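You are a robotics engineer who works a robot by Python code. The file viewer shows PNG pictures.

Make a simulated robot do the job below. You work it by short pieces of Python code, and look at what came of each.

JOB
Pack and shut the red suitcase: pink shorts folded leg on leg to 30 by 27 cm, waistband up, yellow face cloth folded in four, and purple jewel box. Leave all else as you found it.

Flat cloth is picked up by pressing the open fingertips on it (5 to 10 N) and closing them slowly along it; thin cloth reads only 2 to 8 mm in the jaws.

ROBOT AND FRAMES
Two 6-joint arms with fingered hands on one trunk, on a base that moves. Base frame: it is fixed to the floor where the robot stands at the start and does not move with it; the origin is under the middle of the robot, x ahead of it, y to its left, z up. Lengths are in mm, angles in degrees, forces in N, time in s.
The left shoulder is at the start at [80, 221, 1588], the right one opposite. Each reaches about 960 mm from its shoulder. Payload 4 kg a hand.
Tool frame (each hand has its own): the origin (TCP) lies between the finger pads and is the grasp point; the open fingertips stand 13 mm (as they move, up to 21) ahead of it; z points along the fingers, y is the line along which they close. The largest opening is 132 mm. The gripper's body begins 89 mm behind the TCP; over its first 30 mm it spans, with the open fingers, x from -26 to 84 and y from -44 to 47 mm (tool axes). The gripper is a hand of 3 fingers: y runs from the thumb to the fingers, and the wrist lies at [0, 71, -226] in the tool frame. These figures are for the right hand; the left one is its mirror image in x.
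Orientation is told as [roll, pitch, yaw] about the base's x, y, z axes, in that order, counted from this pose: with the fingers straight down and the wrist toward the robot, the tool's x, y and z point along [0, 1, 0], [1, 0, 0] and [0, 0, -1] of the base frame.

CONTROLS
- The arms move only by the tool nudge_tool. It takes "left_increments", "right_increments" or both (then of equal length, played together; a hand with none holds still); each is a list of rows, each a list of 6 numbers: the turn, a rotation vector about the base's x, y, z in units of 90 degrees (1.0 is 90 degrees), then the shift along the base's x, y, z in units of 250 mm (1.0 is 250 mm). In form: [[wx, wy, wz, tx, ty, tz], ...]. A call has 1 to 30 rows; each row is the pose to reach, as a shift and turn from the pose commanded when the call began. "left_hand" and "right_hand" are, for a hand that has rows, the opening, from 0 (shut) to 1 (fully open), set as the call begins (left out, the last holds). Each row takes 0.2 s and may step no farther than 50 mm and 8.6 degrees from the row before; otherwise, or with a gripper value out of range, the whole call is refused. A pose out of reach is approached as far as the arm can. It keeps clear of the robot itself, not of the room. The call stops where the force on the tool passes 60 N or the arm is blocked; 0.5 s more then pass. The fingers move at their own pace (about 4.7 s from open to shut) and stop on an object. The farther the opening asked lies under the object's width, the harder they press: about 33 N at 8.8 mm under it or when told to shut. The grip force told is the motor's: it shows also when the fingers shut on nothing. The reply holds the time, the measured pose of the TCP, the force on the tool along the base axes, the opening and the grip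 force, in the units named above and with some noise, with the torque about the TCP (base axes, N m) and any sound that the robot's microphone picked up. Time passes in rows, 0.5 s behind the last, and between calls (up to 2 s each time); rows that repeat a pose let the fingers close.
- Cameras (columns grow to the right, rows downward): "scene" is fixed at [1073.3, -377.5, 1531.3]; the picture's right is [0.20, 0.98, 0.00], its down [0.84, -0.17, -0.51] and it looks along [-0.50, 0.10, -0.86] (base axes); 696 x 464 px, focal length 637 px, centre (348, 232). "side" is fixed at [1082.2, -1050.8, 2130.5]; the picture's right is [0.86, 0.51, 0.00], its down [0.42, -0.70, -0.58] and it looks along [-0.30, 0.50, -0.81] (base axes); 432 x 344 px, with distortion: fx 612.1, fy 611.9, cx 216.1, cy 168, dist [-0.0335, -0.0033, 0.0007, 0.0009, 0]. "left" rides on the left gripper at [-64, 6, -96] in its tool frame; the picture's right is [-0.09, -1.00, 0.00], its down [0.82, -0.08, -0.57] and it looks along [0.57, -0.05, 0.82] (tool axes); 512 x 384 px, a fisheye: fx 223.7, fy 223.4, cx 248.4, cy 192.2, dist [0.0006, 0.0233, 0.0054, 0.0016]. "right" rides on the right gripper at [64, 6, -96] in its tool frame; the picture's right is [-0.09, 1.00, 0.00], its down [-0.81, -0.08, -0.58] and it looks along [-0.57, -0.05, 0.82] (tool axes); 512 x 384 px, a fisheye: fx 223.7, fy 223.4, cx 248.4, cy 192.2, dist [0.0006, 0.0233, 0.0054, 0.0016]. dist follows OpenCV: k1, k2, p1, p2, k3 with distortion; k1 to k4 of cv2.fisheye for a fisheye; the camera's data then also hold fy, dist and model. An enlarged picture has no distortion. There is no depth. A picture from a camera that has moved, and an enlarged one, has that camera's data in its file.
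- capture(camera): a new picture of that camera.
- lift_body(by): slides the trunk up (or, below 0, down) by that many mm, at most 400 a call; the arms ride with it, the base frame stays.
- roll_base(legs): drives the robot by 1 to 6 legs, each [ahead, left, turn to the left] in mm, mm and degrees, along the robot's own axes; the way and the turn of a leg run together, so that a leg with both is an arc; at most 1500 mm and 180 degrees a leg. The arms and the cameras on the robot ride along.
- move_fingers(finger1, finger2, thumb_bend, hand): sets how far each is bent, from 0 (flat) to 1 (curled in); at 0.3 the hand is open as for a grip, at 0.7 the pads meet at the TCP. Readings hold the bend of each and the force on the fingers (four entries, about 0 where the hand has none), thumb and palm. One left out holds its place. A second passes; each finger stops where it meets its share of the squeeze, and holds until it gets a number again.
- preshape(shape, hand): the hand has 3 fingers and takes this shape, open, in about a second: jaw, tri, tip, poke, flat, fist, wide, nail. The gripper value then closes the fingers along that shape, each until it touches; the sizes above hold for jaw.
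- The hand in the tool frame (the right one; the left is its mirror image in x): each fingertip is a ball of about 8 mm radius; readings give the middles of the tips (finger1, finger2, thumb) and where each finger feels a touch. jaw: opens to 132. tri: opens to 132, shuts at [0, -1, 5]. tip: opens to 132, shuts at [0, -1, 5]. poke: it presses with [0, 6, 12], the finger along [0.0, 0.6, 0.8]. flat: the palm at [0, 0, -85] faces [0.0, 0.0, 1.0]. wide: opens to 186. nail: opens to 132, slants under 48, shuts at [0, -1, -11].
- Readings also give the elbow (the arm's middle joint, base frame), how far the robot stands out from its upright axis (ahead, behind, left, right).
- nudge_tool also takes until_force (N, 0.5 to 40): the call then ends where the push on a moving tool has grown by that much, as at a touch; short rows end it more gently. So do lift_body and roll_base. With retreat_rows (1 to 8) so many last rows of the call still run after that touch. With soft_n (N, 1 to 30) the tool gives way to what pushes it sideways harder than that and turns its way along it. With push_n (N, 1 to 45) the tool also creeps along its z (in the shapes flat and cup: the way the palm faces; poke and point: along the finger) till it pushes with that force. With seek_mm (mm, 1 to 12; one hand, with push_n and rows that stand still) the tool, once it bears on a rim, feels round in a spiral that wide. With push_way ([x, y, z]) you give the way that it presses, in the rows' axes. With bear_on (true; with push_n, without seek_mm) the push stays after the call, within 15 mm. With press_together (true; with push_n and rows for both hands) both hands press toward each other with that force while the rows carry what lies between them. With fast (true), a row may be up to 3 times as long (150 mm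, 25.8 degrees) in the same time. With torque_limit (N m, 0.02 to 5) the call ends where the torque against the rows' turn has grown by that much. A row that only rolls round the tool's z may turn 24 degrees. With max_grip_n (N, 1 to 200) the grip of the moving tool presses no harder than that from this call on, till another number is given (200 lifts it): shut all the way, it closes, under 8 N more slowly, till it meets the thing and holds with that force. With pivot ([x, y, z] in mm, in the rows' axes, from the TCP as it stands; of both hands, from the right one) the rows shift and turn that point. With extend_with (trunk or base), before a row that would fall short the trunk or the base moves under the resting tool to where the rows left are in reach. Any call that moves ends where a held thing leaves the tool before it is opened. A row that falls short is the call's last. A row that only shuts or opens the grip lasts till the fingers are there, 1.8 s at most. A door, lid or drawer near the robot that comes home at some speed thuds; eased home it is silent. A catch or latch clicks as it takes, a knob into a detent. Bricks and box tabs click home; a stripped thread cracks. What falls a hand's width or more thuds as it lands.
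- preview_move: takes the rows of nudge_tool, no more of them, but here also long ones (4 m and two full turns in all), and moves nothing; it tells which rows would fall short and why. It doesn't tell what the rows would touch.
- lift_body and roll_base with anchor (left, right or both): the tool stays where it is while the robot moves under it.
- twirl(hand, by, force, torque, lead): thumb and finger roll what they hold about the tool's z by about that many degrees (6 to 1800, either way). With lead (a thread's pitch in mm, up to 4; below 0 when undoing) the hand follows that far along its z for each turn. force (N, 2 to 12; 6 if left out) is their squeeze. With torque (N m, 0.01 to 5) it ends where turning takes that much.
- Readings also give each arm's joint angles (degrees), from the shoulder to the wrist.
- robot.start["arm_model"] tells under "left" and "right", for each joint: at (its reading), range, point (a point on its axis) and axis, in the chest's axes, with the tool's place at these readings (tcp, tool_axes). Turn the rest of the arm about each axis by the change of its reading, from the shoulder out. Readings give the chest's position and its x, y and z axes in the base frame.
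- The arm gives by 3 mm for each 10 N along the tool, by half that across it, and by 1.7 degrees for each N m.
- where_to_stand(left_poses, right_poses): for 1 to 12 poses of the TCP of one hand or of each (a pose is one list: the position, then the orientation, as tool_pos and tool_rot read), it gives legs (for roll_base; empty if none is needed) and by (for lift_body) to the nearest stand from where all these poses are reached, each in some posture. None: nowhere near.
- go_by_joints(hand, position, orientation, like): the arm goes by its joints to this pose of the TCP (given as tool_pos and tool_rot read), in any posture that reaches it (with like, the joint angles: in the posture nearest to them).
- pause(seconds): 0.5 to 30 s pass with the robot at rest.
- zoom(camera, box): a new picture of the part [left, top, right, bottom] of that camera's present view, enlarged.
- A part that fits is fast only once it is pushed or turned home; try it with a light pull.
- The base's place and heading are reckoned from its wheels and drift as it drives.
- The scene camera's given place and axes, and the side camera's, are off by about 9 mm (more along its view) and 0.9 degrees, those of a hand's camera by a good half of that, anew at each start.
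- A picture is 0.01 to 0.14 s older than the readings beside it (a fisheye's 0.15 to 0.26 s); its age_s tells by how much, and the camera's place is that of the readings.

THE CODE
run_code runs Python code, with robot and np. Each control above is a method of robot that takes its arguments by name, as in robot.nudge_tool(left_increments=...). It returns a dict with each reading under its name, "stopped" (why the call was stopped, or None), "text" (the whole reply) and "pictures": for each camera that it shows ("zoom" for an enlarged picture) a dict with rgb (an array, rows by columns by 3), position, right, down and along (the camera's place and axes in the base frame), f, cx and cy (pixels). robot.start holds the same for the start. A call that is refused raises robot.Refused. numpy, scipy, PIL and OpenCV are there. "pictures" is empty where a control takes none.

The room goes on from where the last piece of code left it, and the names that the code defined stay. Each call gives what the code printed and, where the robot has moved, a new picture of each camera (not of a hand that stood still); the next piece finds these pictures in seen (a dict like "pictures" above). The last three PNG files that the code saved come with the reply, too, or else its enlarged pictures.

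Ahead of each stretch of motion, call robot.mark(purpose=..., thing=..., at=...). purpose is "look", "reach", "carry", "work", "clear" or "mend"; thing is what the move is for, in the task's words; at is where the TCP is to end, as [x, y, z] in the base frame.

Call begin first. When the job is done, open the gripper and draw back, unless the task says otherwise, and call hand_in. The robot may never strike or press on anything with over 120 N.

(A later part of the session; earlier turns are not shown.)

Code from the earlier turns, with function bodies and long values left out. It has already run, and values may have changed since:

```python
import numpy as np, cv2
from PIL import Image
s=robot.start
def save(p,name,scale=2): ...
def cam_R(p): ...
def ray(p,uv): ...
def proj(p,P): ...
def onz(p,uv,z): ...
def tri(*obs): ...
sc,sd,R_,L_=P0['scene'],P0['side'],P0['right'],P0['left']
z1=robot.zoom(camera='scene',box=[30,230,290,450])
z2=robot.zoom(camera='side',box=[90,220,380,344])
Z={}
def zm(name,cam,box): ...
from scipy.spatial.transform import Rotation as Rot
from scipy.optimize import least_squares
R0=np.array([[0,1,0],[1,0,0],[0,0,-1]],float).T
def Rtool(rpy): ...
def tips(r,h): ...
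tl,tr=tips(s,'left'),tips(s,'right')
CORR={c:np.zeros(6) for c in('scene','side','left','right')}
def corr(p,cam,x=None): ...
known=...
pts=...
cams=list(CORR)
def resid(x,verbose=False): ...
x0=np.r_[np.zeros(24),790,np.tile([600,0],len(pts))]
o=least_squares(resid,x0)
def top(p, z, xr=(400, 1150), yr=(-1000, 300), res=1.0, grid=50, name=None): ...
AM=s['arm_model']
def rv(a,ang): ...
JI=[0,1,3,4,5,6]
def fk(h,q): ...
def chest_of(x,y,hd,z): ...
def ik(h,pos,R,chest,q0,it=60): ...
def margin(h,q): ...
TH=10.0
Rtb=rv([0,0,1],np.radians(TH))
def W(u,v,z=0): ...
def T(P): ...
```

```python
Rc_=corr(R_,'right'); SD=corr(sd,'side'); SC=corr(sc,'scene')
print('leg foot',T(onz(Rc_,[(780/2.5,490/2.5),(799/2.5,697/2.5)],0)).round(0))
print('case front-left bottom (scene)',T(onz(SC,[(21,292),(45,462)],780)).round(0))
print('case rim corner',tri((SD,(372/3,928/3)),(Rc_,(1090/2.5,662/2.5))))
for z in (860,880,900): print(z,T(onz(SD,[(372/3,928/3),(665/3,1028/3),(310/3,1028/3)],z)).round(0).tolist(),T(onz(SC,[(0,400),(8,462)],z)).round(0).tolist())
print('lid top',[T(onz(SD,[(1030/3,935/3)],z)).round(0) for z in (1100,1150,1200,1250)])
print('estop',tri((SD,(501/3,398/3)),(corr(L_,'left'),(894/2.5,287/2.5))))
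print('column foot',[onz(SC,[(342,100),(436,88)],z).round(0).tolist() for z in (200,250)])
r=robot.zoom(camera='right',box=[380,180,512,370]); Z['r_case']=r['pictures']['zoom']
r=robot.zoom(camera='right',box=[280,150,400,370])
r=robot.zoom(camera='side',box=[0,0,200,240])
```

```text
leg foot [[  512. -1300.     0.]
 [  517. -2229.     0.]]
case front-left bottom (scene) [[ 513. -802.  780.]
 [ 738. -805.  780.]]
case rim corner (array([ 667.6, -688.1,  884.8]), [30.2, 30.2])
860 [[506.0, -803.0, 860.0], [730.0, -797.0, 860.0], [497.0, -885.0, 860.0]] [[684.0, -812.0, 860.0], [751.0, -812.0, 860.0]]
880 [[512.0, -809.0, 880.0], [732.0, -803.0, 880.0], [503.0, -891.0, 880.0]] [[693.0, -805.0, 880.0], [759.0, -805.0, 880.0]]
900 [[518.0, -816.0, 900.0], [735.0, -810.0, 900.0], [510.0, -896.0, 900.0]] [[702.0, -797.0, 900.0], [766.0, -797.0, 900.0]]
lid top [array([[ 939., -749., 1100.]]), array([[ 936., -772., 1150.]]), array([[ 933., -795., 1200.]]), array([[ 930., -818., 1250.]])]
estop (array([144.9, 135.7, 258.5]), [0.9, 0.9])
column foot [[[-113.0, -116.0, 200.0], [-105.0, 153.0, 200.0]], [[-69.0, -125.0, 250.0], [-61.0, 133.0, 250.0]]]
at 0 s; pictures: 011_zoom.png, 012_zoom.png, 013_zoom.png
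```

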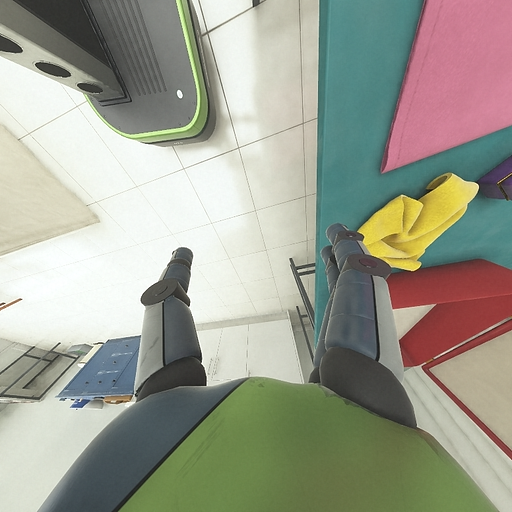

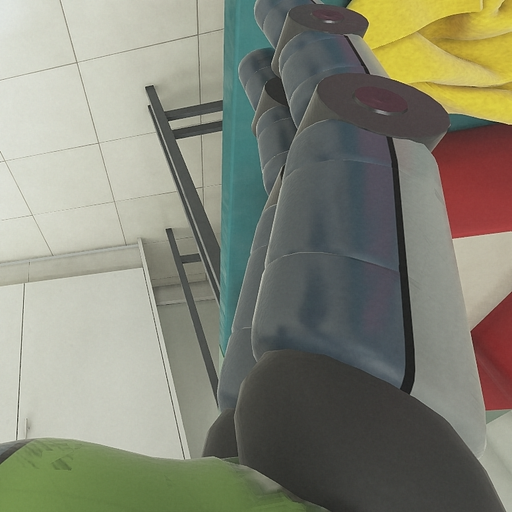

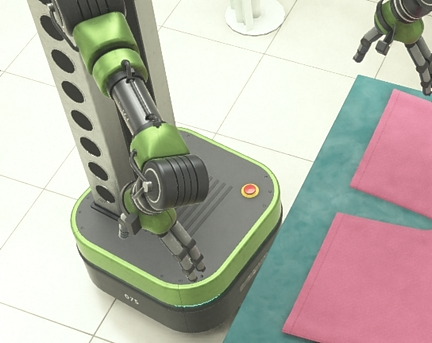

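```python
import time,itertools
def Rt(yaw,tilt=0,tdir=0):
    # yaw (table frame): direction of the two fingers' side; tilt: hand body leans toward table direction tdir
    R=Rtool([0,0,yaw]); ax=np.array([-np.sin(np.radians(tdir)),np.cos(np.radians(tdir)),0])
    return Rtb@rv(ax,np.radians(tilt))@R
# closed-form IK via wrist centre (approximate), refined numerically where needed
def wrap(a): return (a+180)%360-180
GE={}
for h in('left','right'):
    x,Rx,P,A=fk(h,np.array(AM[h]['at'])); GE[h]=dict(w=Rx.T@(P[4]-x),a7=Rx.T@A[5],sh=P[1],l1=np.linalg.norm(P[2]-P[1]),l2=np.linalg.norm(P[4]-P[2]))
print(GE)
def quick(h,pos,R,chest):
    c,Rc=chest; g=GE[h]; w=Rc.T@(pos+R@g['w']-c); d=w-g['sh']; D=np.linalg.norm(d); l1,l2=g['l1'],g['l2']
    reach=l1+l2-D
    Dc=min(D,l1+l2-1e-3); hz=np.hypot(d[0],d[1]); e1=np.array([d[0],d[1],0])/hz
    a=np.arctan2(d[2],hz)-np.arccos(np.clip((l1*l1+Dc*Dc-l2*l2)/(2*l1*Dc),-1,1))
    el=g['sh']+l1*(np.cos(a)*e1+np.sin(a)*np.array([0,0,1])); f=(w-el)/np.linalg.norm(w-el)
    a7=-(Rc.T@R@g['a7']); wp=np.degrees(np.arccos(np.clip(f@a7,-1,1)))
    return reach,wp,np.degrees(np.arctan2(d[1],d[0])),[Rc@p+c for p in(g['sh'],el,w)]+[pos+R@np.array([0,0,-110]),pos]
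print(quick('left',np.array(s['left_tool_pos']),Rtool([0,0,0]),(np.array(s['chest position']),np.eye(3))))
def segd(a,b,c,d):
    t=np.linspace(0,1,7)[:,None]; A=a+t*(b-a);B=c+t*(d-c); return np.linalg.norm(A[:,None]-B[None],axis=2).min()
def armgap(a,b): return min(segd(a[i],a[i+1],b[j],b[j+1]) for i in range(1,4) for j in range(1,4))
def stand(u,v,hd,z): p=W(u,v); return chest_of(p[0],p[1],hd+TH,z)
def score(st,poses):
    ch=stand(*st); m=1e9
    for pl,pr in poses:
        ar=[]
        for h,p in(('left',pl),('right',pr)):
            if p is None: continue
            re,wp,az,pts_=quick(h,p[0],p[1],ch); ar.append(pts_)
            m=min(m,(re-3)/2,115-wp,107-abs(az),(pts_[1][2]-880)/3)
        if len(ar)==2: m=min(m,(armgap(*ar)-130)/3)
    return m
def foldposes(sg,lefthem,yh,yw,tend):
    out=[]
    for th in(0,50,90,130,180):
        c,s_=np.cos(np.radians(th)),np.sin(np.radians(th)); t=tend*th/180
        hem=(W(575,-218+sg*285*c,793+170*s_),Rt(yh,t,-90*sg)); wa=(W(1005,-218+sg*168*c,793+105*s_),Rt(yw,t,-90*sg))
        out.append((hem,wa) if lefthem else (wa,hem))
    return out
from scipy.optimize import differential_evolution as de
t0=time.time()
for sg in(1,-1):
  for lefthem in(0,1):
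    for yh,yw in((90*sg,90*sg),(-90*sg,90*sg)):
        ps=foldposes(sg,lefthem,yh,yw,30)
        o_=de(lambda x:-score(x,ps),[(0,330),(-800,-280),(-50,50),(1100,1587)],maxiter=10,popsize=6,seed=1,polish=False)
        print(sg,lefthem,yh,yw,o_.x.round(0),round(-o_.fun,1),round(time.time()-t0))
```

```text
{'left': {'w': array([-6.3000000e-04,  7.0774710e+01, -2.2553847e+02]), 'a7': array([ 3.5900000e-05,  6.4280099e-01, -7.6607967e-01]), 'sh': array([7.530e+01, 2.226e+02, 1.000e-01]), 'l1': np.float64(376.938111631074), 'l2': np.float64(344.12518071190317)}, 'right': {'w': array([ 3.2500000e-02,  7.0711150e+01, -2.2559944e+02]), 'a7': array([ 7.4590000e-05, -6.4276604e-01,  7.6610458e-01]), 'sh': array([  75.3, -219.1,    0.6]), 'l1': np.float64(376.9156669601305), 'l2': np.float64(344.09802382460725)}}
(np.float64(10.470237434668888), np.float64(106.77872789000108), np.float64(-16.90377557995076), [array([  80. ,  220.8, 1587.5]), array([ 351.18666279,  138.38767202, 1339.00786306]), array([ 657.17471,   45.39937, 1211.93847]), array([ 586.4,   45.4, 1096.4]), array([586.4,  45.4, 986.4])])
1 0 90 90 [ 329. -293.   -7. 1258.] -5.0 0
1 0 -90 90 [ 281. -280.  -27. 1251.] -1.6 1
1 1 90 90 [ 319. -298.   47. 1348.] -8.1 1
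1 1 -90 90 [ 257. -357.   49. 1272.] -20.2 1
-1 0 -90 -90 [ 315. -349.   -2. 1209.] -12.1 1
-1 0 90 -90 [ 326. -282.   11. 1175.] -32.3 2
-1 1 -90 -90 [ 217. -320.   49. 1272.] -16.7 2
-1 1 90 -90 [ 254. -282.   50. 1288.] -7.4 2
at 0 s; pictures: none, as the robot has not moved
```

```python
GE['right']['a7']=-GE['right']['a7']
x,Rx,P,A=fk('left',np.array(AM['left']['at'])); f=(P[4]-P[2])/np.linalg.norm(P[4]-P[2]); OFF=np.arccos(f@-A[3]); print(np.degrees(OFF))
def quick(h,pos,R,chest):
    c,Rc=chest; g=GE[h]; w=Rc.T@(pos+R@g['w']-c); d=w-g['sh']; D=np.linalg.norm(d); l1,l2=g['l1'],g['l2']
    reach=l1+l2-D
    Dc=min(D,l1+l2-1e-3); hz=np.hypot(d[0],d[1]); e1=np.array([d[0],d[1],0])/hz; ez=np.array([0,0,1.])
    a=np.arctan2(d[2],hz)-np.arccos(np.clip((l1*l1+Dc*Dc-l2*l2)/(2*l1*Dc),-1,1))
    el=g['sh']+l1*(np.cos(a)*e1+np.sin(a)*ez); f=w-el; b=np.arctan2(f[2],f@e1)+OFF; f=np.cos(b)*e1+np.sin(b)*ez
    a7=-(Rc.T@R@g['a7']); wp=np.degrees(np.arccos(np.clip(f@a7,-1,1)))
    return reach,wp,np.degrees(np.arctan2(d[1],d[0])),[Rc@p+c for p in(g['sh'],el,w)]+[pos+R@np.array([0,0,-110]),pos]
ch0=(np.array(s['chest position']),np.array(s['chest axes']).T)
for h in('left','right'): print(quick(h,np.array(s[h+'_tool_pos']),Rtool([0,0,0]),ch0)[:3])
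t0=time.time()
for sg in(1,-1):
  for lefthem in(0,1):
    for yh,yw in((90*sg,90*sg),(-90*sg,90*sg),(120*sg,120*sg),(135*sg,135*sg),(180,180)):
        ps=foldposes(sg,lefthem,yh,yw,30)
        o_=de(lambda x:-score(x,ps),[(0,330),(-800,-280),(-50,50),(1100,1587)],maxiter=25,popsize=8,seed=1,polish=False)
        print(sg,lefthem,yh,yw,o_.x.round(0),round(-o_.fun,1),round(time.time()-t0))
```

```text
6.344697855420535
(np.float64(10.453162752974208), np.float64(112.98617380891938), np.float64(-16.911223566466305))
(np.float64(67.08961830469264), np.float64(114.91784203494528), np.float64(-31.238648273016537))
1 0 90 90 [ 328. -280.   -9. 1397.] -29.9 1
1 0 -90 90 [ 302. -326.  -21. 1288.] -0.8 2
1 0 120 120 [ 329. -280.  -47. 1299.] -15.9 3
1 0 135 135 [ 318. -284.  -49. 1282.] -8.4 4
1 0 180 180 [ 330. -352.  -42. 1246.] -2.4 5
1 1 90 90 [ 315. -280.   50. 1407.] -3.8 6
1 1 -90 90 [ 243. -370.   50. 1251.] -21.0 6
1 1 120 120 [ 305. -399.   50. 1286.] -8.4 7
1 1 135 135 [ 323. -281.   50. 1250.] -6.4 8
1 1 180 180 [ 328. -332.   50. 1225.] -9.3 9
-1 0 -90 -90 [ 328. -284.  -13. 1308.] -5.8 10
-1 0 90 -90 [ 240. -280.   -2. 1125.] -44.5 11
-1 0 -120 -120 [ 326. -280.  -26. 1271.] -4.5 12
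-1 0 -135 -135 [ 325. -280.  -32. 1245.] -5.2 13
-1 0 180 180 [ 329. -281.  -15. 1211.] -13.6 14
-1 1 -90 -90 [ 325. -282.   49. 1424.] -12.1 15
-1 1 90 -90 [ 195. -281.   49. 1236.] -7.7 16
-1 1 -120 -120 [ 147. -283.   49. 1170.] -11.0 17
-1 1 -135 -135 [ 186. -283.   50. 1175.] -8.9 18
-1 1 180 180 [ 327. -285.   50. 1237.] -4.2 19
at 0 s; pictures: none, as the robot has not moved
```

```python
def legclear(st):
    m=1e9
    for leg in((512,65),(512,-1300)):
        d=rv([0,0,1],np.radians(-st[2]))[:2,:2]@(np.array(leg)-np.array(st[:2]))
        q=np.abs(d)-np.array([290,290])+130
        m=min(m,np.linalg.norm(np.maximum(q,0))+min(max(q),0)-130-15)
    return m
def sc2(x,ps):
    A=x[:4]; B=np.array([x[0],x[1]+x[4],x[2],x[3]])
    return min(score(A,ps[:2]),score(B,ps[3:]),(legclear(A)-40)/2,(legclear(B)-40)/2)
t0=time.time()
for sg,lefthem,yh,yw in((1,0,-90,90),(1,0,-90,-90),(1,0,-135,-135),(1,0,135,135),(1,0,180,180),(1,0,-135,135),(1,0,135,-135),(1,1,90,90),(1,1,135,135),(-1,0,-90,-90),(-1,0,-135,-135),(-1,1,90,-90),(-1,1,180,180),(-1,1,135,-135)):
        ps=foldposes(sg,lefthem,yh,yw,25)
        o_=de(lambda x:-sc2(x,ps),[(0,340),(-900,200),(-60,60),(1100,1587),(-400,0) if sg>0 else (0,400)],maxiter=30,popsize=8,seed=1,polish=False)
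        print(sg,lefthem,yh,yw,o_.x.round(0),round(-o_.fun,1),round(time.time()-t0))
Lc_=corr(L_,'left'); d=ray(Lc_,(510,130))[0]; print('column seen up to',Lc_['position']+d*(-60-Lc_['position'][0])/d[0])
r=robot.zoom(camera='left',box=[400,40,512,260])
```

```text
1 0 -90 90 [ 303. -264.  -59. 1389.  -31.] 1.9 1
1 0 -90 -90 [ 293. -252.  -52. 1381. -112.] 3.1 3
1 0 -135 -135 [ 296. -318.  -35. 1285.   -2.] 9.3 4
1 0 135 135 [ 225. -223.  -57. 1231.  -17.] 0.5 5
1 0 180 180 [ 330. -325.  -32. 1275.  -29.] 4.9 6
1 0 -135 135 [ 197. -255.  -59. 1227.  -24.] 4.5 8
1 0 135 -135 [ 189. -181.  -57. 1214.   -7.] 3.8 9
1 1 90 90 [ 315. -226.   58. 1445. -396.] 3.1 10
1 1 135 135 [ 331. -294.   57. 1427. -399.] 23.7 11
-1 0 -90 -90 [ 3.280e+02 -4.310e+02 -1.000e+00  1.287e+03  1.160e+02] 1.4 13
-1 0 -135 -135 [ 190.  -99.  -60. 1275.  394.] 5.7 14
-1 1 90 -90 [ 230. -515.   57. 1405.  332.] 7.4 15
-1 1 180 180 [ 336. -704.   59. 1371.  398.] 26.9 16
-1 1 135 -135 [ 290. -628.   58. 1421.  369.] 23.3 18
column seen up to [-60.         -31.61186991 743.36329988]
at 0 s; pictures: 014_zoom.png
```

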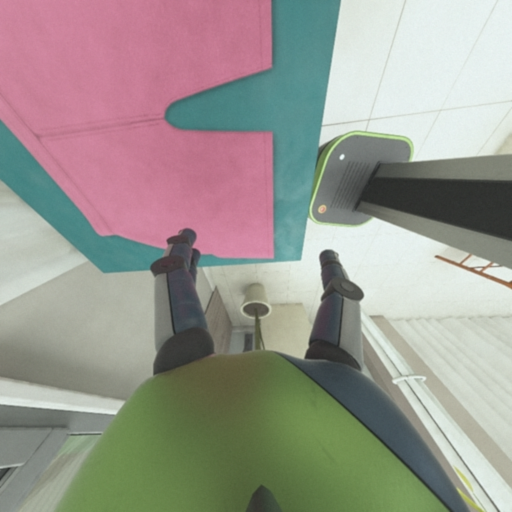

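```python
def fp(yh,yw,tend,yh2=None,yw2=None,n=9):
    out=[]; yh2=yh if yh2 is None else yh2; yw2=yw if yw2 is None else yw2
    for th in np.linspace(0,180,n):
        c,s_=np.cos(np.radians(th)),np.sin(np.radians(th)); k=th/180; t=tend*k
        hem=(W(572,-218+285*c,793+150*s_),Rt(yh+(yh2-yh)*k,t,-90)); wa=(W(1008,-218+168*c,793+95*s_),Rt(yw+(yw2-yw)*k,t,-90))
        out.append((wa,hem))
    return out
def detail(st,ps,q0=None):
    ch=stand(*st); q={'left':[0,40,0,60,0,-90,-100],'right':[0,40,0,60,0,-90,100]} if q0 is None else dict(q0)
    for pl,pr in ps:
        line='';ar=[]
        for h,p in(('left',pl),('right',pr)):
            if p is None: continue
            q[h],e,_=ik(h,p[0],p[1],ch,q[h],100); re,wp,az,a=quick(h,p[0],p[1],ch); ar.append(a)
            line+=' %s e%.0f re%4.0f elz%4.0f q%s'%(h[0],e,re,a[1][2],q[h][JI].round(0).astype(int))
        print(line,'gap %.0f'%armgap(*ar) if len(ar)==2 else '')
    return q
for yh,yw,te,yh2,yw2 in((-90,-135,25,-90,-135),(-100,-125,25,-110,-125),(-105,-120,30,-120,-120),(-90,-110,25,-110,-120)):
    ps=fp(yh,yw,te,yh2,yw2,5)
    o_=de(lambda x:-min(score(x,ps),(legclear(x)-40)/2),[(0,320),(-900,200),(-60,60),(1100,1587)],maxiter=30,popsize=8,seed=1,polish=False)
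    print(yh,yw,te,o_.x.round(0),round(-o_.fun,1)); detail(o_.x,ps)
```

```text
-90 -135 25 [ 304. -347.  -53. 1249.] 0.5
 l e0 re 202 elz 900 q[  75   16  100  -15  -79 -159] r e0 re  15 elz1059 q[-107   54   36   27  -59  136] gap 239
 l e0 re 247 elz 902 q[  66   17  110  -25  -89 -158] r e0 re 122 elz 983 q[-100   39   80   30  -83  143] gap 243
 l e0 re 262 elz 903 q[  48   17  113  -41  -97 -151] r e0 re 262 elz 922 q[ -80   24  113   46 -102  142] gap 131
 l e0 re 215 elz 907 q[  30   19  103  -55 -100 -139] r e0 re 291 elz 891 q[ -50   12  119   67 -112  126] gap 132
 l e0 re 152 elz 909 q[  23   20   88  -61  -98 -126] r e0 re 217 elz 882 q[ -36    7  104   71 -114  103] gap 205
-100 -125 25 [ 316. -371.  -48. 1261.] 0.8
 l e0 re 195 elz 911 q[  70   16   98  -21  -80 -149] r e0 re   6 elz1092 q[-106   57   27   19  -48  150] gap 246
 l e0 re 239 elz 913 q[  61   17  108  -31  -90 -149] r e0 re 120 elz 991 q[-101   38   79   19  -75  158] gap 248
 l e0 re 253 elz 914 q[  42   17  111  -46  -99 -142] r e0 re 282 elz 923 q[-83  20 117  33 -93 156] gap 132
 l e0 re 205 elz 919 q[  25   19  101  -59 -104 -130] r e0 re 333 elz 891 q[ -51    5  127   56 -100  140] gap 133
 l e0 re 140 elz 922 q[  18   20   85  -64 -102 -117] r e0 re 261 elz 886 q[-34  -3 113  65 -98 118] gap 209
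-105 -120 30 [ 258. -303.  -59. 1235.] 0.7
 l e0 re 171 elz 905 q[  76   23   93  -27  -85 -142] r e0 re  32 elz1022 q[-106   50   46   20  -61  148] gap 245
 l e0 re 206 elz 909 q[  67   24  101  -37  -94 -143] r e0 re 134 elz 967 q[-99  39  83  25 -81 155] gap 233
 l e0 re 208 elz 914 q[  50   26  102  -53 -102 -137] r e0 re 253 elz 917 q[-77  26 111  42 -97 154] gap 132
 l e0 re 153 elz 924 q[  34   29   88  -64 -105 -125] r e0 re 254 elz 892 q[ -48   18  112   63 -103  140] gap 135
 l e0 re  88 elz 934 q[  28   31   69  -69 -104 -111] r e0 re 176 elz 883 q[ -36   15   94   69 -100  122] gap 213
-90 -110 25 [ 303. -353.  -50. 1259.] 1.9
 l e0 re 179 elz 917 q[  69   19   95  -30  -87 -134] r e0 re   7 elz1085 q[-105   57   29   28  -54  134] gap 241
 l e0 re 221 elz 918 q[  60   19  105  -39  -95 -137] r e0 re 120 elz 990 q[-99  39  79  26 -79 148] gap 247
 l e0 re 233 elz 919 q[  43   20  107  -52 -103 -133] r e0 re 272 elz 925 q[-80  22 115  39 -96 150] gap 136
 l e0 re 185 elz 925 q[  27   22   96  -62 -107 -123] r e0 re 312 elz 894 q[ -50    8  123   59 -103  136] gap 139
 l e0 re 124 elz 929 q[  20   23   80  -65 -104 -112] r e0 re 241 elz 886 q[ -34    1  109   66 -101  117] gap 214
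at 0 s; pictures: none, as the robot has not moved
```

```python
def fp2(*a,**k): return [(b,a_) for a_,b in fp(*a,**k)]
def torso_gap(st,ps):
    ch=stand(*st); m=1e9
    for pl,pr in ps:
        for h,p in(('left',pl),('right',pr)):
            if p is None: continue
            a=quick(h,p[0],p[1],ch)[3]
            for X in (a[1],(a[1]+a[2])/2,a[2],a[3],a[4]):
                l=ch[1].T@(X-ch[0]); q=np.abs(l[:2]-[-50,0])-[150,150]; m=min(m,np.linalg.norm(np.maximum(q,0)))
    return m
for yh,yw,te,dv in((-90,-90,30,0),(-90,-90,30,-200),(-90,-90,30,-300),(-105,-105,30,0),(-120,-120,30,0)):
    ps=fp2(yh,yw,te,n=5)
    def f(x):
        B=np.array(x)+[0,dv,0,0]
        return -min(score(x,ps[:3]),score(B,ps[2 if dv==0 else 3:]),(legclear(x)-40)/2,(torso_gap(x,ps[:2])-70)/3,(torso_gap(B,ps[3:])-70)/3)
    o_=de(f,[(0,330),(-950,-200),(0,75),(1100,1587)],maxiter=30,popsize=8,seed=1,polish=False)
    print(yh,yw,te,dv,o_.x.round(0),round(-o_.fun,1)); q=detail(o_.x,ps[:3]); detail(o_.x+[0,dv,0,0],ps[3:],q)
```

```text
-90 -90 30 0 [ 246. -530.   66. 1179.] -23.3
 l e0 re  82 elz 933 q[ -29   43   67  -31  -85 -131] r e0 re  18 elz1018 q[ 27  59  38  32 -72 126] gap 366
 l e0 re 158 elz 921 q[ -39   41   90  -42 -101 -136] r e0 re  74 elz 967 q[ 32  50  65  38 -85 130] gap 338
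 l e0 re 221 elz 901 q[ -63   36  104  -64 -115 -136] r e0 re 143 elz 918 q[ 44  40  86  50 -96 131] gap 282
 l e56 re 175 elz 895 q[ -88   35   94  -80 -115 -120] r e0 re 168 elz 882 q[  59   32   92   63 -100  123] gap 169
 l e65 re  94 elz 894 q[ -98   35   71  -76 -115  -96] r e0 re 143 elz 861 q[ 67  26  86  72 -98 110] gap 105
-90 -90 30 -200 [ 168. -413.   49. 1121.] -10.8
 l e0 re 150 elz 850 q[ -27   38   88  -38 -105 -129] r e21 re -17 elz1069 q[ 18  70  25  34 -74 118] gap 329
 l e7 re 190 elz 873 q[ -39   43   97  -54 -115 -136] r e0 re  26 elz1002 q[ 23  65  43  42 -85 121] gap 287
 l e70 re 181 elz 894 q[ -64   47   95  -77 -115 -134] r e0 re  76 elz 943 q[ 35  56  65  53 -97 123] gap 236
 l e39 re 173 elz 866 q[ -66   42   93  -80 -115 -128] r e0 re  56 elz 941 q[ 30  55  58  57 -86 119] gap 177
 l e47 re 111 elz 848 q[ -76   38   76  -81 -115 -107] r e0 re  59 elz 895 q[ 36  47  59  67 -84 109] gap 109
-90 -90 30 -300 [ 261. -613.   75. 1198.] -4.0
 l e0 re   3 elz1073 q[ -31   65   23  -32  -62 -124] r e4 re  -4 elz1104 q[ 32  72   8  35 -55 119] gap 387
 l e0 re  92 elz 979 q[ -39   49   71  -37  -87 -135] r e337 re  58 elz 995 q[  37   63   40   37  -73 -172] gap 348
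 l e0 re 194 elz 923 q[ -60   37   98  -55 -105 -136] r e313 re 136 elz 932 q[  48   46   76   47  -90 -172] gap 293
 l e0 re 161 elz 913 q[ -52   35   90  -55  -90 -131] r e439 re  44 elz 995 q[  38   73   16   58  -57 -172] gap 229
 l e0 re 150 elz 868 q[ -63   23   87  -67  -87 -113] r e535 re  58 elz 938 q[  45   68   13   73  -58 -172] gap 165
-105 -105 30 0 [ 305. -462.   65. 1188.] -23.3
 l e0 re 181 elz 870 q[ -29   27   95  -24  -89 -147] r e0 re 112 elz 913 q[ 26  37  77  22 -81 147] gap 375
 l e0 re 258 elz 875 q[ -41   28  112  -37 -104 -151] r e0 re 170 elz 900 q[ 32  34  93  31 -89 149] gap 361
 l e11 re 298 elz 873 q[ -71   27  121  -65 -115 -149] r e0 re 234 elz 874 q[ 47  27 107  46 -97 146] gap 270
 l e62 re 212 elz 881 q[ -98   30  102  -81 -115 -130] r e0 re 244 elz 851 q[  65   21  109   62 -100  137] gap 155
 l e68 re 112 elz 886 q[-107   31   77  -77 -115 -106] r e0 re 205 elz 837 q[ 74  15 101  71 -98 123] gap 100
-120 -120 30 0 [ 210. -329.   22. 1209.] -15.6
 l e0 re 317 elz 837 q[  -6    4  124  -27  -96 -147] r e33 re -28 elz1113 q[-10  63  25  20 -53 147] gap 343
 l e0 re 366 elz 851 q[ -24   13  133  -46 -114 -152] r e0 re  23 elz1051 q[ -5  59  41  29 -63 144] gap 281
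 l e73 re 298 elz 885 q[ -58   25  120  -76 -115 -147] r e0 re  78 elz 986 q[  7  48  66  40 -77 143] gap 199
 l e106 re 129 elz 942 q[ -77   40   81  -76 -115 -119] r e0 re  90 elz 954 q[ 20  42  70  53 -82 134] gap 83
 l e49 re   7 elz1029 q[ -82   56   28  -58 -115  -82] r e0 re  60 elz 943 q[ 27  39  59  65 -79 120] gap 87
at 0 s; pictures: none, as the robot has not moved
```

```python
def exact_margin(st,ps):
    return None
t0=time.time()
for yh,yw in((90,90),(110,110),(120,-135),(135,135),(110,135),(135,180),(110,-120)):
    ps=fp2(yh,yw,25,n=5)
    def f(x):
        A=x[:4];B=np.array(A)+[0,x[4],0,0]
        return -min(score(A,ps[:2]),score(B,ps[3:]),(legclear(A)-40)/2,(torso_gap(A,ps[:2])-70)/3,(torso_gap(B,ps[3:])-70)/3)
    o_=de(f,[(0,330),(-700,-200),(0,60),(1100,1587),(-450,-100)],maxiter=30,popsize=8,seed=1,polish=False)
    x=o_.x; print(yh,yw,x.round(0),round(-o_.fun,1),round(time.time()-t0))
    q=detail(x[:4],ps[:2],{'left':[0,40,0,60,0,-90,100],'right':[0,40,0,60,0,-90,-100 if yw>0 else 140]}); detail(x[:4]+[0,x[4],0,0],ps[3:],q)
```

```text
90 90 [ 330. -244.   42. 1407. -425.] -1.8 2
 l e0 re 183 elz1031 q[ -15   -2   96   38 -110   72] r e0 re  -1 elz1204 q[  3  51  12 -30 -91 -45] gap 390
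 l e0 re 284 elz1030 q[ -32   -4  118   37 -115   96] r e698 re  74 elz1102 q[ 17  62  11 -32 -87 172] gap 272
 l e0 re 290 elz1030 q[ -37   -5  119   23 -114   95] r e731 re   2 elz1219 q[  8  57  25 -18 -91 172] gap 255
 l e0 re 209 elz1030 q[-56  -6 102  15 -92 105] r e710 re  11 elz1155 q[ 13  52  25 -14 -82 172] gap 236
110 110 [ 299. -228.   38. 1387. -420.] -0.1 4
 l e0 re 210 elz1010 q[-15  -4 102  40 -98  93] r e0 re   3 elz1165 q[  1  48  23 -38 -86 -65] gap 367
 l e0 re 306 elz1010 q[ -32   -5  122   33 -103  116] r e0 re  75 elz1089 q[   7   32   65  -34 -100  -83] gap 252
 l e0 re 309 elz1010 q[ -38   -5  123   19 -103  115] r e0 re   7 elz1190 q[ -3  52  28 -23 -84 -63] gap 237
 l e0 re 222 elz1010 q[-57  -6 105   8 -83 126] r e0 re  16 elz1133 q[  2  42  36 -19 -76 -67] gap 215
120 -135 [ 130. -352.   60. 1232. -380.] 7.0 6
 l e0 re  49 elz 996 q[-31  45  55  40 -97  98] r e0 re  17 elz1046 q[ 33  54  37  15 -54 157] gap 350
 l e0 re 119 elz 983 q[ -41   43   79   35 -108  115] r e0 re  61 elz1010 q[ 39  48  60  22 -69 156] gap 272
 l e0 re 139 elz 970 q[ -48   40   84   21 -108  114] r e0 re  17 elz1065 q[ 32  58  37  31 -48 157] gap 193
 l e0 re 122 elz 933 q[-58  32  80  11 -93 117] r e0 re  21 elz1018 q[ 37  49  40  45 -45 145] gap 152
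135 135 [ 156. -277.   60. 1206. -448.] 1.7 8
 l e0 re 127 elz 912 q[-37  33  81  37 -95 122] r e0 re  36 elz 999 q[  31   51   49  -38  -87 -108] gap 267
 l e0 re 184 elz 927 q[ -48   36   96   28 -106  136] r e0 re  85 elz 978 q[  37   47   68  -31  -96 -119] gap 197
 l e0 re 185 elz 926 q[ -49   36   96   16 -107  127] r e0 re   7 elz1096 q[ 25  67  28 -25 -80 -94] gap 172
 l e0 re 168 elz 888 q[-60  27  92   5 -91 131] r e0 re  31 elz1008 q[ 30  52  46 -18 -77 -98] gap 138
110 135 [ 295. -257.   32. 1362. -415.] 0.7 10
 l e0 re 232 elz 985 q[  -5   -5  107   41 -104   92] r e0 re   5 elz1144 q[ -7  49  26 -41 -75 -84] gap 359
 l e0 re 332 elz 985 q[ -22   -6  127   35 -109  115] r e0 re  78 elz1071 q[  -2   33   66  -34  -88 -101] gap 263
 l e0 re 338 elz 985 q[ -30   -6  128   21 -108  114] r e0 re   5 elz1182 q[-11  55  25 -28 -70 -80] gap 238
 l e0 re 255 elz 985 q[-50  -9 112   9 -87 125] r e0 re  17 elz1114 q[ -6  43  37 -23 -63 -83] gap 203
135 180 [ 162. -370.   60. 1223. -412.] 6.4 12
 l e0 re  87 elz 953 q[-29  38  69  39 -95 112] r e0 re  32 elz1015 q[  26   50   46  -23  -64 -142] gap 321
 l e0 re 161 elz 949 q[ -38   37   90   32 -106  127] r e0 re  85 elz 984 q[  32   45   68  -14  -75 -151] gap 256
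 l e0 re 174 elz 941 q[ -43   36   94   19 -105  122] r e0 re  16 elz1071 q[  23   60   37  -14  -55 -132] gap 198
 l e0 re 165 elz 900 q[-54  25  91   8 -90 125] r e0 re  35 elz1000 q[  28   48   48   -5  -50 -137] gap 157
110 -120 [ 134. -266.   60. 1259. -435.] 5.2 14
 l e0 re  66 elz 992 q[-38  39  61  41 -99  96] r e0 re  34 elz1031 q[ 42  47  47  28 -65 133] gap 321
 l e0 re 128 elz 990 q[ -48   39   81   36 -109  113] r e0 re  71 elz1014 q[ 48  44  63  35 -77 134] gap 236
 l e0 re 132 elz 989 q[ -50   38   83   22 -110  108] r e0 re  18 elz1075 q[ 35  55  38  45 -54 134] gap 191
 l e0 re 107 elz 960 q[-61  32  75  13 -94 111] r e0 re  13 elz1046 q[ 41  49  34  60 -52 119] gap 153
at 0 s; pictures: none, as the robot has not moved
```

```python
def torso_gap(st,ps):
    ch=stand(*st); m=1e9
    for pl,pr in ps:
        for h,p in(('left',pl),('right',pr)):
            if p is None: continue
            a=quick(h,p[0],p[1],ch)[3]
            for X,r_ in ((a[1],30),((a[1]+a[2])/2,50),(a[2],70),(a[3],70),(a[4],70)):
                l=ch[1].T@(X-ch[0]); q=np.abs(l[:2]-[-70,0])-[130,130]; m=min(m,np.linalg.norm(np.maximum(q,0))-r_)
    return m
for yh,yw,dv in((100,-135,-400),(110,-135,-400),(110,-135,-300),(115,-135,-200),(105,-120,-400),(120,-135,0)):
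    ps=fp2(yh,yw,25,n=7)
    def f(x):
        A=x[:4];B=np.array(A)+[0,dv,0,0]
        return -min(score(A,ps[:3 if dv>-350 else 2]),score(B,ps[4:]),(legclear(A)-40)/2,torso_gap(A,ps[:2])/3,torso_gap(B,ps[4:])/3)
    o_=de(f,[(0,330),(-800,-200),(0,65),(1100,1587)],maxiter=30,popsize=8,seed=1,polish=False)
    x=o_.x; print(yh,yw,dv,x.round(0),round(-o_.fun,1))
    q=detail(x[:4],ps[:3],{'left':[0,40,0,60,0,-90,100],'right':[0,40,0,60,0,-90,-100 if yw>0 else 140]}); detail(x[:4]+[0,dv,0,0],ps[4:],q)
```

```text
100 -135 -400 [ 253. -259.   64. 1455.] 11.8
 l e0 re  38 elz1138 q[-38  27  49  38 -89  69] r e0 re  49 elz1127 q[ 42  23  54  22 -43 145] gap 360
 l e0 re 103 elz1114 q[-44  19  74  36 -98  83] r e0 re  86 elz1114 q[ 46  19  69  26 -52 144] gap 299
 l e0 re 159 elz1104 q[ -57   15   90   32 -100  100] r e0 re 118 elz1105 q[ 55  15  79  34 -61 138] gap 196
 l e0 re 147 elz1110 q[ -48   18   87   24 -103   89] r e0 re  55 elz1143 q[ 34  28  57  32 -40 153] gap 235
 l e0 re 132 elz1101 q[-62  14  83  19 -90  98] r e0 re  55 elz1126 q[ 41  23  57  47 -40 137] gap 168
 l e0 re  82 elz1105 q[-69  16  67  14 -76 101] r e0 re  27 elz1134 q[ 45  25  44  67 -37 115] gap 177
110 -135 -400 [ 329. -274.   52. 1479.] 16.2
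 l e0 re 107 elz1109 q[-21   6  75  39 -90  76] r e0 re  56 elz1136 q[ 21  18  58  14 -38 158] gap 393
 l e0 re 182 elz1104 q[-28   0  95  36 -96  89] r e0 re 100 elz1122 q[ 25  13  73  20 -47 155] gap 345
 l e0 re 245 elz1102 q[-46  -4 110  31 -93 108] r e0 re 142 elz1112 q[ 34   7  85  29 -55 147] gap 251
 l e0 re 234 elz1103 q[-34  -2 107  25 -99  95] r e0 re  57 elz1156 q[ 13  25  58  23 -34 165] gap 284
 l e0 re 209 elz1102 q[-53  -5 102  17 -83 108] r e0 re  63 elz1136 q[ 20  18  60  41 -32 147] gap 227
 l e0 re 147 elz1102 q[-62  -3  87  11 -69 114] r e0 re  36 elz1139 q[ 24  20  48  67 -28 120] gap 226
110 -135 -300 [ 308. -296.   42. 1444.] 13.8
 l e0 re 140 elz1071 q[-10   3  85  39 -96  79] r e0 re  31 elz1138 q[  8  30  46  11 -37 163] gap 402
 l e0 re 215 elz1068 q[ -17   -2  103   37 -101   92] r e0 re  74 elz1114 q[ 11  23  65  16 -47 160] gap 357
 l e0 re 279 elz1067 q[-36  -5 117  31 -99 111] r e0 re 120 elz1095 q[ 19  16  79  24 -55 154] gap 274
 l e0 re 281 elz1067 q[-39  -6 117  22 -99 111] r e0 re  72 elz1121 q[  9  25  64  27 -41 160] gap 247
 l e0 re 233 elz1067 q[-59  -5 107  13 -85 126] r e0 re  76 elz1103 q[ 16  19  65  41 -40 145] gap 183
 l e0 re 163 elz1068 q[-68  -2  91   7 -72 131] r e0 re  49 elz1104 q[ 20  20  55  60 -36 126] gap 176
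115 -135 -200 [ 327. -437.   61. 1447.] 9.2
 l e0 re  28 elz1144 q[-15  30  44  37 -92  64] r e25 re  23 elz1152 q[ 18  32  41   2 -33 172] gap 422
 l e0 re 106 elz1107 q[ -19   19   75   36 -103   78] r e2 re  69 elz1120 q[ 21  24  63   8 -44 172] gap 388
 l e0 re 198 elz1083 q[ -31    9   99   34 -105   94] r e0 re 124 elz1096 q[ 29  15  80  17 -52 165] gap 321
 l e0 re 237 elz1074 q[-46   2 108  24 -98 104] r e0 re 114 elz1097 q[ 28  15  78  25 -45 162] gap 239
 l e0 re 211 elz1072 q[-65  -1 102  15 -84 116] r e0 re 114 elz1086 q[ 37  10  78  40 -43 147] gap 173
 l e0 re 151 elz1073 q[-73   0  88   9 -70 121] r e0 re  83 elz1086 q[ 41  10  68  57 -39 129] gap 160
105 -120 -400 [ 330. -264.   53. 1478.] 13.4
 l e0 re 105 elz1109 q[-23   6  75  38 -93  73] r e0 re  56 elz1136 q[ 24  19  58  29 -45 133] gap 400
 l e0 re 180 elz1103 q[-30   0  95  36 -98  86] r e0 re  98 elz1123 q[ 29  13  73  32 -54 133] gap 346
 l e0 re 241 elz1101 q[-48  -3 109  31 -96 106] r e0 re 136 elz1114 q[ 38   8  84  39 -63 127] gap 247
 l e0 re 231 elz1102 q[ -35   -1  107   25 -102   92] r e0 re  57 elz1154 q[ 16  25  58  41 -40 138] gap 286
 l e0 re 204 elz1101 q[-55  -4 101  18 -86 106] r e0 re  60 elz1136 q[ 23  19  59  55 -41 122] gap 226
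 l e0 re 143 elz1102 q[-63  -2  86  12 -72 111] r e0 re  31 elz1142 q[ 27  21  46  75 -39 100] gap 228
120 -135 0 [ 283. -228.   49. 1226.] -10.0
 l e0 re 267 elz 862 q[ -27    9  114   43 -111  118] r e0 re 174 elz 897 q[ 25  23  93  13 -79 162] gap 314
 l e20 re 314 elz 871 q[ -35   14  123   40 -115  130] r e0 re 203 elz 899 q[ 29  24 100  18 -85 162] gap 291
 l e47 re 340 elz 885 q[ -53   20  129   30 -115  144] r e0 re 232 elz 898 q[ 38  23 107  27 -91 159] gap 228
 l e0 re 210 elz 936 q[ -92   34  102    1 -109  160] r e0 re 227 elz 894 q[ 62  22 106  48 -98 148] gap 106
 l e0 re 114 elz 969 q[-101   41   77   -5  -95  166] r e0 re 192 elz 894 q[ 71  22  98  55 -98 139] gap 130
 l e0 re  52 elz 992 q[-104   46   56   -9  -82  170] r e0 re 156 elz 892 q[ 74  22  89  59 -95 131] gap 170
at 0 s; pictures: none, as the robot has not moved
```

```python
ST=dict(s)
def upd(r):
    for k,v in r.items():
        if k not in('pictures','text'): ST[k]=v
    return r
def pose(h): return np.array(ST[h+'_tool_pos'],float),Rtool(ST[h+'_tool_rot'])
def chest(): return np.array(ST['chest position'],float),np.array(ST['chest axes'],float).T
def rows_from(h,poses,p0=None):
    p,R=pose(h) if p0 is None else p0; out=[]; prev=np.zeros(3)
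    for q,Q in poses:
        w=Rot.from_matrix(Q@R.T).as_rotvec(); n=np.linalg.norm(w)
        if n>1e-6:
            w2=w-2*np.pi*w/n
            if np.linalg.norm(w2-prev)<np.linalg.norm(w-prev): w=w2
        prev=w; out.append([float(a) for a in np.r_[np.degrees(w)/90,(np.array(q)-p)/250]])
    return out
def show(r,hs=('left','right')):
    print('t',r.get('clock'),'stopped:',r.get('stopped'),'| base',r.get('robot x, y, heading'),'chest z',r['chest position'][2])
    for h in hs:
        print(' ',h,'T',T(r[h+'_tool_pos']).round(1),'rot',r[h+'_tool_rot'],'F',r[h+'_ft_force'],'open',r[h+'_opening'],'grip',r[h+'_gripper_force'],'ff',r[h+'_finger forces'],'tips',r[h+'_fingertips'],'q',r[h+'_joint angles'])
    for l in r['text'].split('\n'):
        if any(w in l.lower() for w in('sound','heard','short','click','thud','left the','slip')): print('  !',l)
def ease(n): t=np.arange(1,n+1)/n; return 0.5*t+0.5*(3*t*t-2*t**3)
def jpath(h,q1,n,ch=None):
    c,Rc=chest() if ch is None else ch; q0=np.array(ST[h+'_joint angles'],float); out=[]
    x0,R0_,_,_=fk(h,q0); p,R=pose(h); dp=p-(Rc@x0+c); dR=Rot.from_matrix(R@(Rc@R0_).T).as_rotvec()
    for t in ease(n):
        x,Rx,_,_=fk(h,q0+(np.array(q1)-q0)*t); out.append((Rc@x+c+dp*(1-t),Rot.from_rotvec(dR*(1-t)).as_matrix()@Rc@Rx))
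    return out
def steps(h,poses,p0=None):
    p,R=pose(h) if p0 is None else p0; a=b=0
    for q,Q in poses:
        a=max(a,np.linalg.norm(q-p)); b=max(b,np.degrees(Rot.from_matrix(Q@R.T).magnitude())); p,R=q,Q
    return round(a,1),round(b,1)
SA=(300,-285,52,1450); chA=stand(*SA)
qL,e1,_=ik('left',W(572,62,885),Rt(105),chA,[-21,6,0,75,39,-90,76]); qR,e2,_=ik('right',W(1006,-48,885),Rt(-135),chA,[21,18,0,58,14,-38,158])
print(qL.round(),qR.round(),e1,e2)
pl=jpath('left',qL,30); pr=jpath('right',qR,30); print(steps('left',pl),steps('right',pr))
print(np.array([T(p) for p,_ in pl[::5]+pl[-1:]]).round(),np.array([T(p) for p,_ in pr[::5]+pr[-1:]]).round())
# preview of the fold, expressed relative to the present chest
def rel(ps,ch):
    c,Rc=chest(); return [(Rc@ch[1].T@(p-ch[0])+c,Rc@ch[1].T@R) for p,R in ps]
F=fp2(105,-135,25,n=7); chB=stand(300,-675,52,1450)
l=pl[5::6]+rel([f[0] for f in F[:3]],chA)+rel([f[0] for f in F[4:]],chB); r_=pr[5::6]+rel([f[1] for f in F[:3]],chA)+rel([f[1] for f in F[4:]],chB)
print(robot.preview_move(left_increments=rows_from('left',l),right_increments=rows_from('right',r_))['text'])
```

```text
[ -22.    9.    0.   91.   41. -107.   85.] [ 21.  20.   0.  76.  11. -57. 163.] 0.003022174383660783 0.006628459347458934
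(np.float64(8.1), np.float64(2.3)) (np.float64(15.2), np.float64(8.7))
[[ 585.  -58.  986.]
 [ 577.  -65.  981.]
 [ 560.  -71.  981.]
 [ 531.  -76.  986.]
 [ 495.  -79.  997.]
 [ 459.  -79. 1011.]
 [ 437.  -79. 1021.]] [[ 344. -548.  928.]
 [ 380. -593.  939.]
 [ 411. -632.  969.]
 [ 427. -635.  995.]
 [ 454. -597. 1002.]
 [ 505. -545. 1008.]
 [ 544. -514. 1020.]]
every row is in reach
left fingertips at the last pose, as now bent (base frame): [[354.0, -59.0, 958.0], [336.0, -45.0, 955.0], [265.0, -163.0, 896.0]]
right fingertips at the last pose, as now bent (base frame): [[596.0, -378.0, 899.0], [598.0, -355.0, 907.0], [737.0, -391.0, 948.0]]
at 0 s; pictures: scene, side
```

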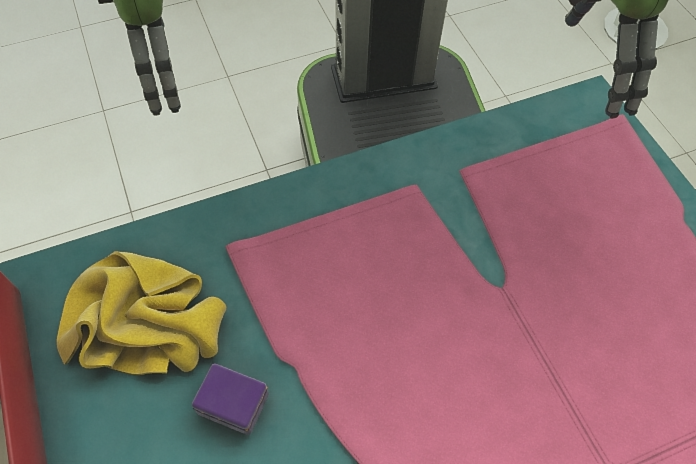

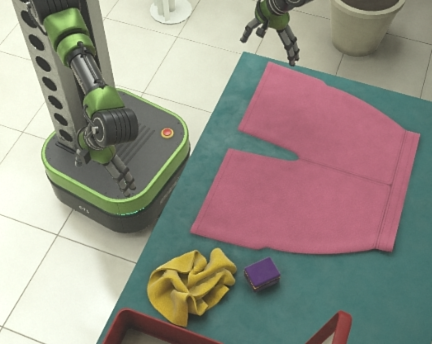

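```python
def ease(n,k=0.35): t=np.arange(1,n+1)/n; return (1-k)*t+k*(3*t*t-2*t**3)
pl=jpath('left',qL,30); pr=jpath('right',qR,30); print(steps('left',pl),steps('right',pr))
robot.mark(purpose='reach',thing='pink shorts',at=W(572,62,793).tolist())
r=upd(robot.nudge_tool(left_increments=rows_from('left',pl),right_increments=rows_from('right',pr),left_hand=0.34,right_hand=0.34)); show(r)
def arc_leg(u,v,hd):
    x,y,h0=ST['robot x, y, heading']; d=rv([0,0,1],np.radians(-h0))[:2,:2]@(W(u,v)[:2]-[x,y]); th=np.radians(wrap(hd+TH-h0))
    V=np.eye(2) if abs(th)<1e-6 else np.array([[np.sin(th),-(1-np.cos(th))],[1-np.cos(th),np.sin(th)]])/th
    a=np.linalg.solve(V,d); return [float(a[0]),float(a[1]),float(np.degrees(th))]
if r['stopped'] is None:
    leg=arc_leg(300,-285,52); print(leg)
    r=upd(robot.roll_base(legs=[leg])); show(r); print(W(300,-285))
```

```text
(np.float64(7.8), np.float64(2.1)) (np.float64(15.2), np.float64(8.1))
t 7.2 stopped: None | base [1.5, 4.2, 0.0] chest z 1587.5
  left T [ 435.5  -78.  1021.8] rot [0.1, 0.0, 52.7] F [0.1, 0.2, 0.1] open 45.0 grip 0.0 ff [0.0, 0.0, 0.1, 0.1, 0.0, 0.1] tips [[-12.2, 30.1, 4.6], [12.9, 30.3, 4.5], [0.0, -30.8, 2.7]] q [-22.3, 8.3, 0.0, 92.5, 40.7, -107.8, 85.5]
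  right T [ 543.1 -513.1 1021. ] rot [-0.1, -0.2, 173.0] F [0.2, -0.6, 0.2] open 44.8 grip 0.0 ff [0.0, 0.0, 0.0, 0.1, 0.1, 0.1] tips [[11.6, 29.9, 4.5], [-11.6, 29.6, 5.2], [-0.1, -31.5, 4.7]] q [21.0, 19.5, 0.0, 77.2, 10.6, -58.0, 163.6]
[183.30366263166627, -395.4203139713175, 62.0]
t 10.9 stopped: None | base [343.3, -231.8, 61.3] chest z 1587.4
  left T [ 577.1   56.2 1021.9] rot [0.1, 0.0, 113.6] F [-0.1, -0.3, 0.1] open 45.0 grip 0.0 ff [0.0, 0.0, 0.0, 0.1, 0.0, 0.1] tips [[-12.2, 30.1, 4.6], [12.9, 30.3, 4.5], [0.0, -30.8, 2.7]] q [-22.2, 8.4, 0.0, 92.5, 40.7, -107.9, 85.5]
  right T [1009.2  -62.2 1020.9] rot [-0.1, -0.3, -126.1] F [0.4, -0.3, -0.4] open 44.9 grip 0.0 ff [0.0, 0.0, 0.0, 0.0, 0.0, 0.0] tips [[11.6, 29.9, 4.5], [-11.6, 29.6, 5.2], [-0.1, -31.5, 4.7]] q [21.0, 19.4, 0.0, 77.4, 10.6, -58.2, 163.6]
  ! cut short: leg 1
[ 344.93205654 -228.57575631    0.        ]
at 11 s; pictures: scene, right, left, side
```

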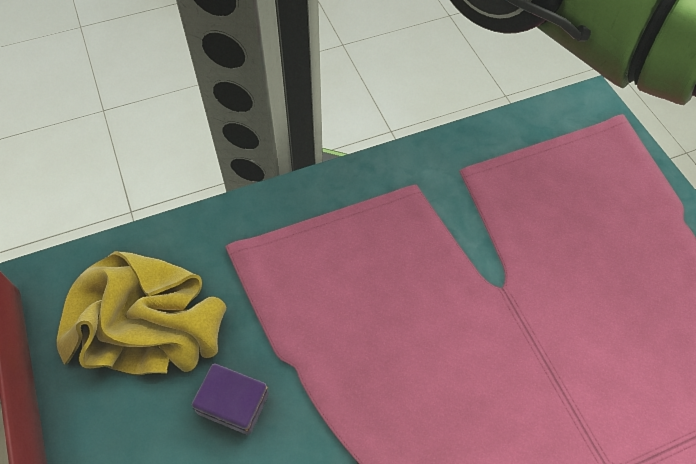

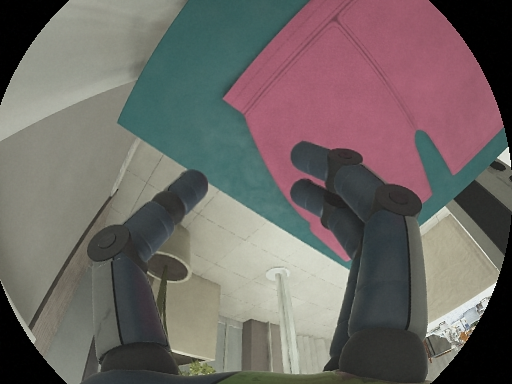

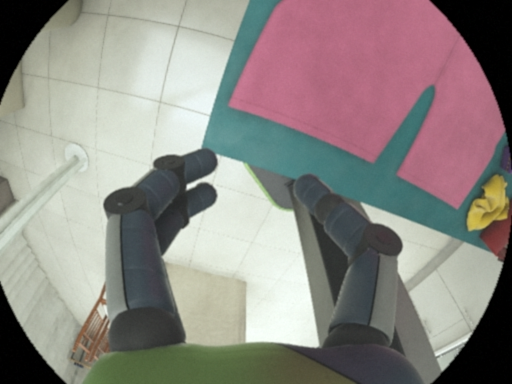

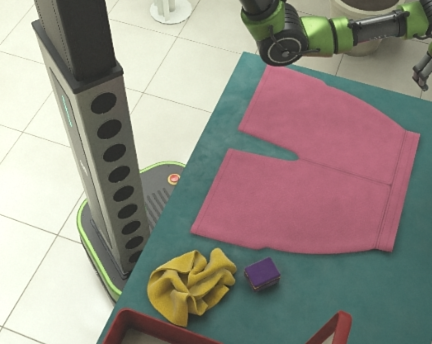

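```python
print(r['text'][:600]); print([ (k,v) for k,v in r.items() if k not in ST or k in('cut short',)and k!='pictures' and k!='text'][:0], r.get('cut short'))
def topT(p,z,ur=(400,1150),vr=(-900,250),res=1.0,grid=50,name=None):
    q=dict(p); q['position']=T(p['position'])
    for k in('right','down','along'): q[k]=T(p[k])
    return top(q,z,ur,vr,res,grid,name)
S1=dict(seen)
topT(corr(seen['left'],'left'),783,name='a.png'); topT(corr(seen['right'],'right'),783,ur=(400,1350),name='b.png'); topT(corr(sd,'side'),783,name='c.png');
```

```text
clock: 10.9
left_tool_pos: [558.6, 155.6, 1021.9]
left_tool_rot: [0.1, 0.0, 113.6]
left_ft_force: [-0.1, -0.3, 0.1]
left_moment: [0.06, -0.04, -0.01]
left_opening: 45.0
left_gripper_force: 0.0
left_shape: jaw
left_bend: [0.56, 0.56, 0.56]
left_finger forces: [0.0, 0.0, 0.0, 0.1, 0.0, 0.1]
left_fingertips: [[-12.2, 30.1, 4.6], [12.9, 30.3, 4.5], [0.0, -30.8, 2.7]]
left_joint angles: [-22.2, 8.4, 0.0, 92.5, 40.7, -107.9, 85.5]
left_elbow: [259.0, 4.0, 1222.0]
right_tool_pos: [1004.7, 114.0, 1020.9]
right_tool_rot: [-0.1, -0.3, -126.1]
right_ft_force: [0.4, -0.3, -0.4]
right_moment: [0.05, 0.06, 
[] leg 1
at 11 s; pictures: a.png, b.png, c.png
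```

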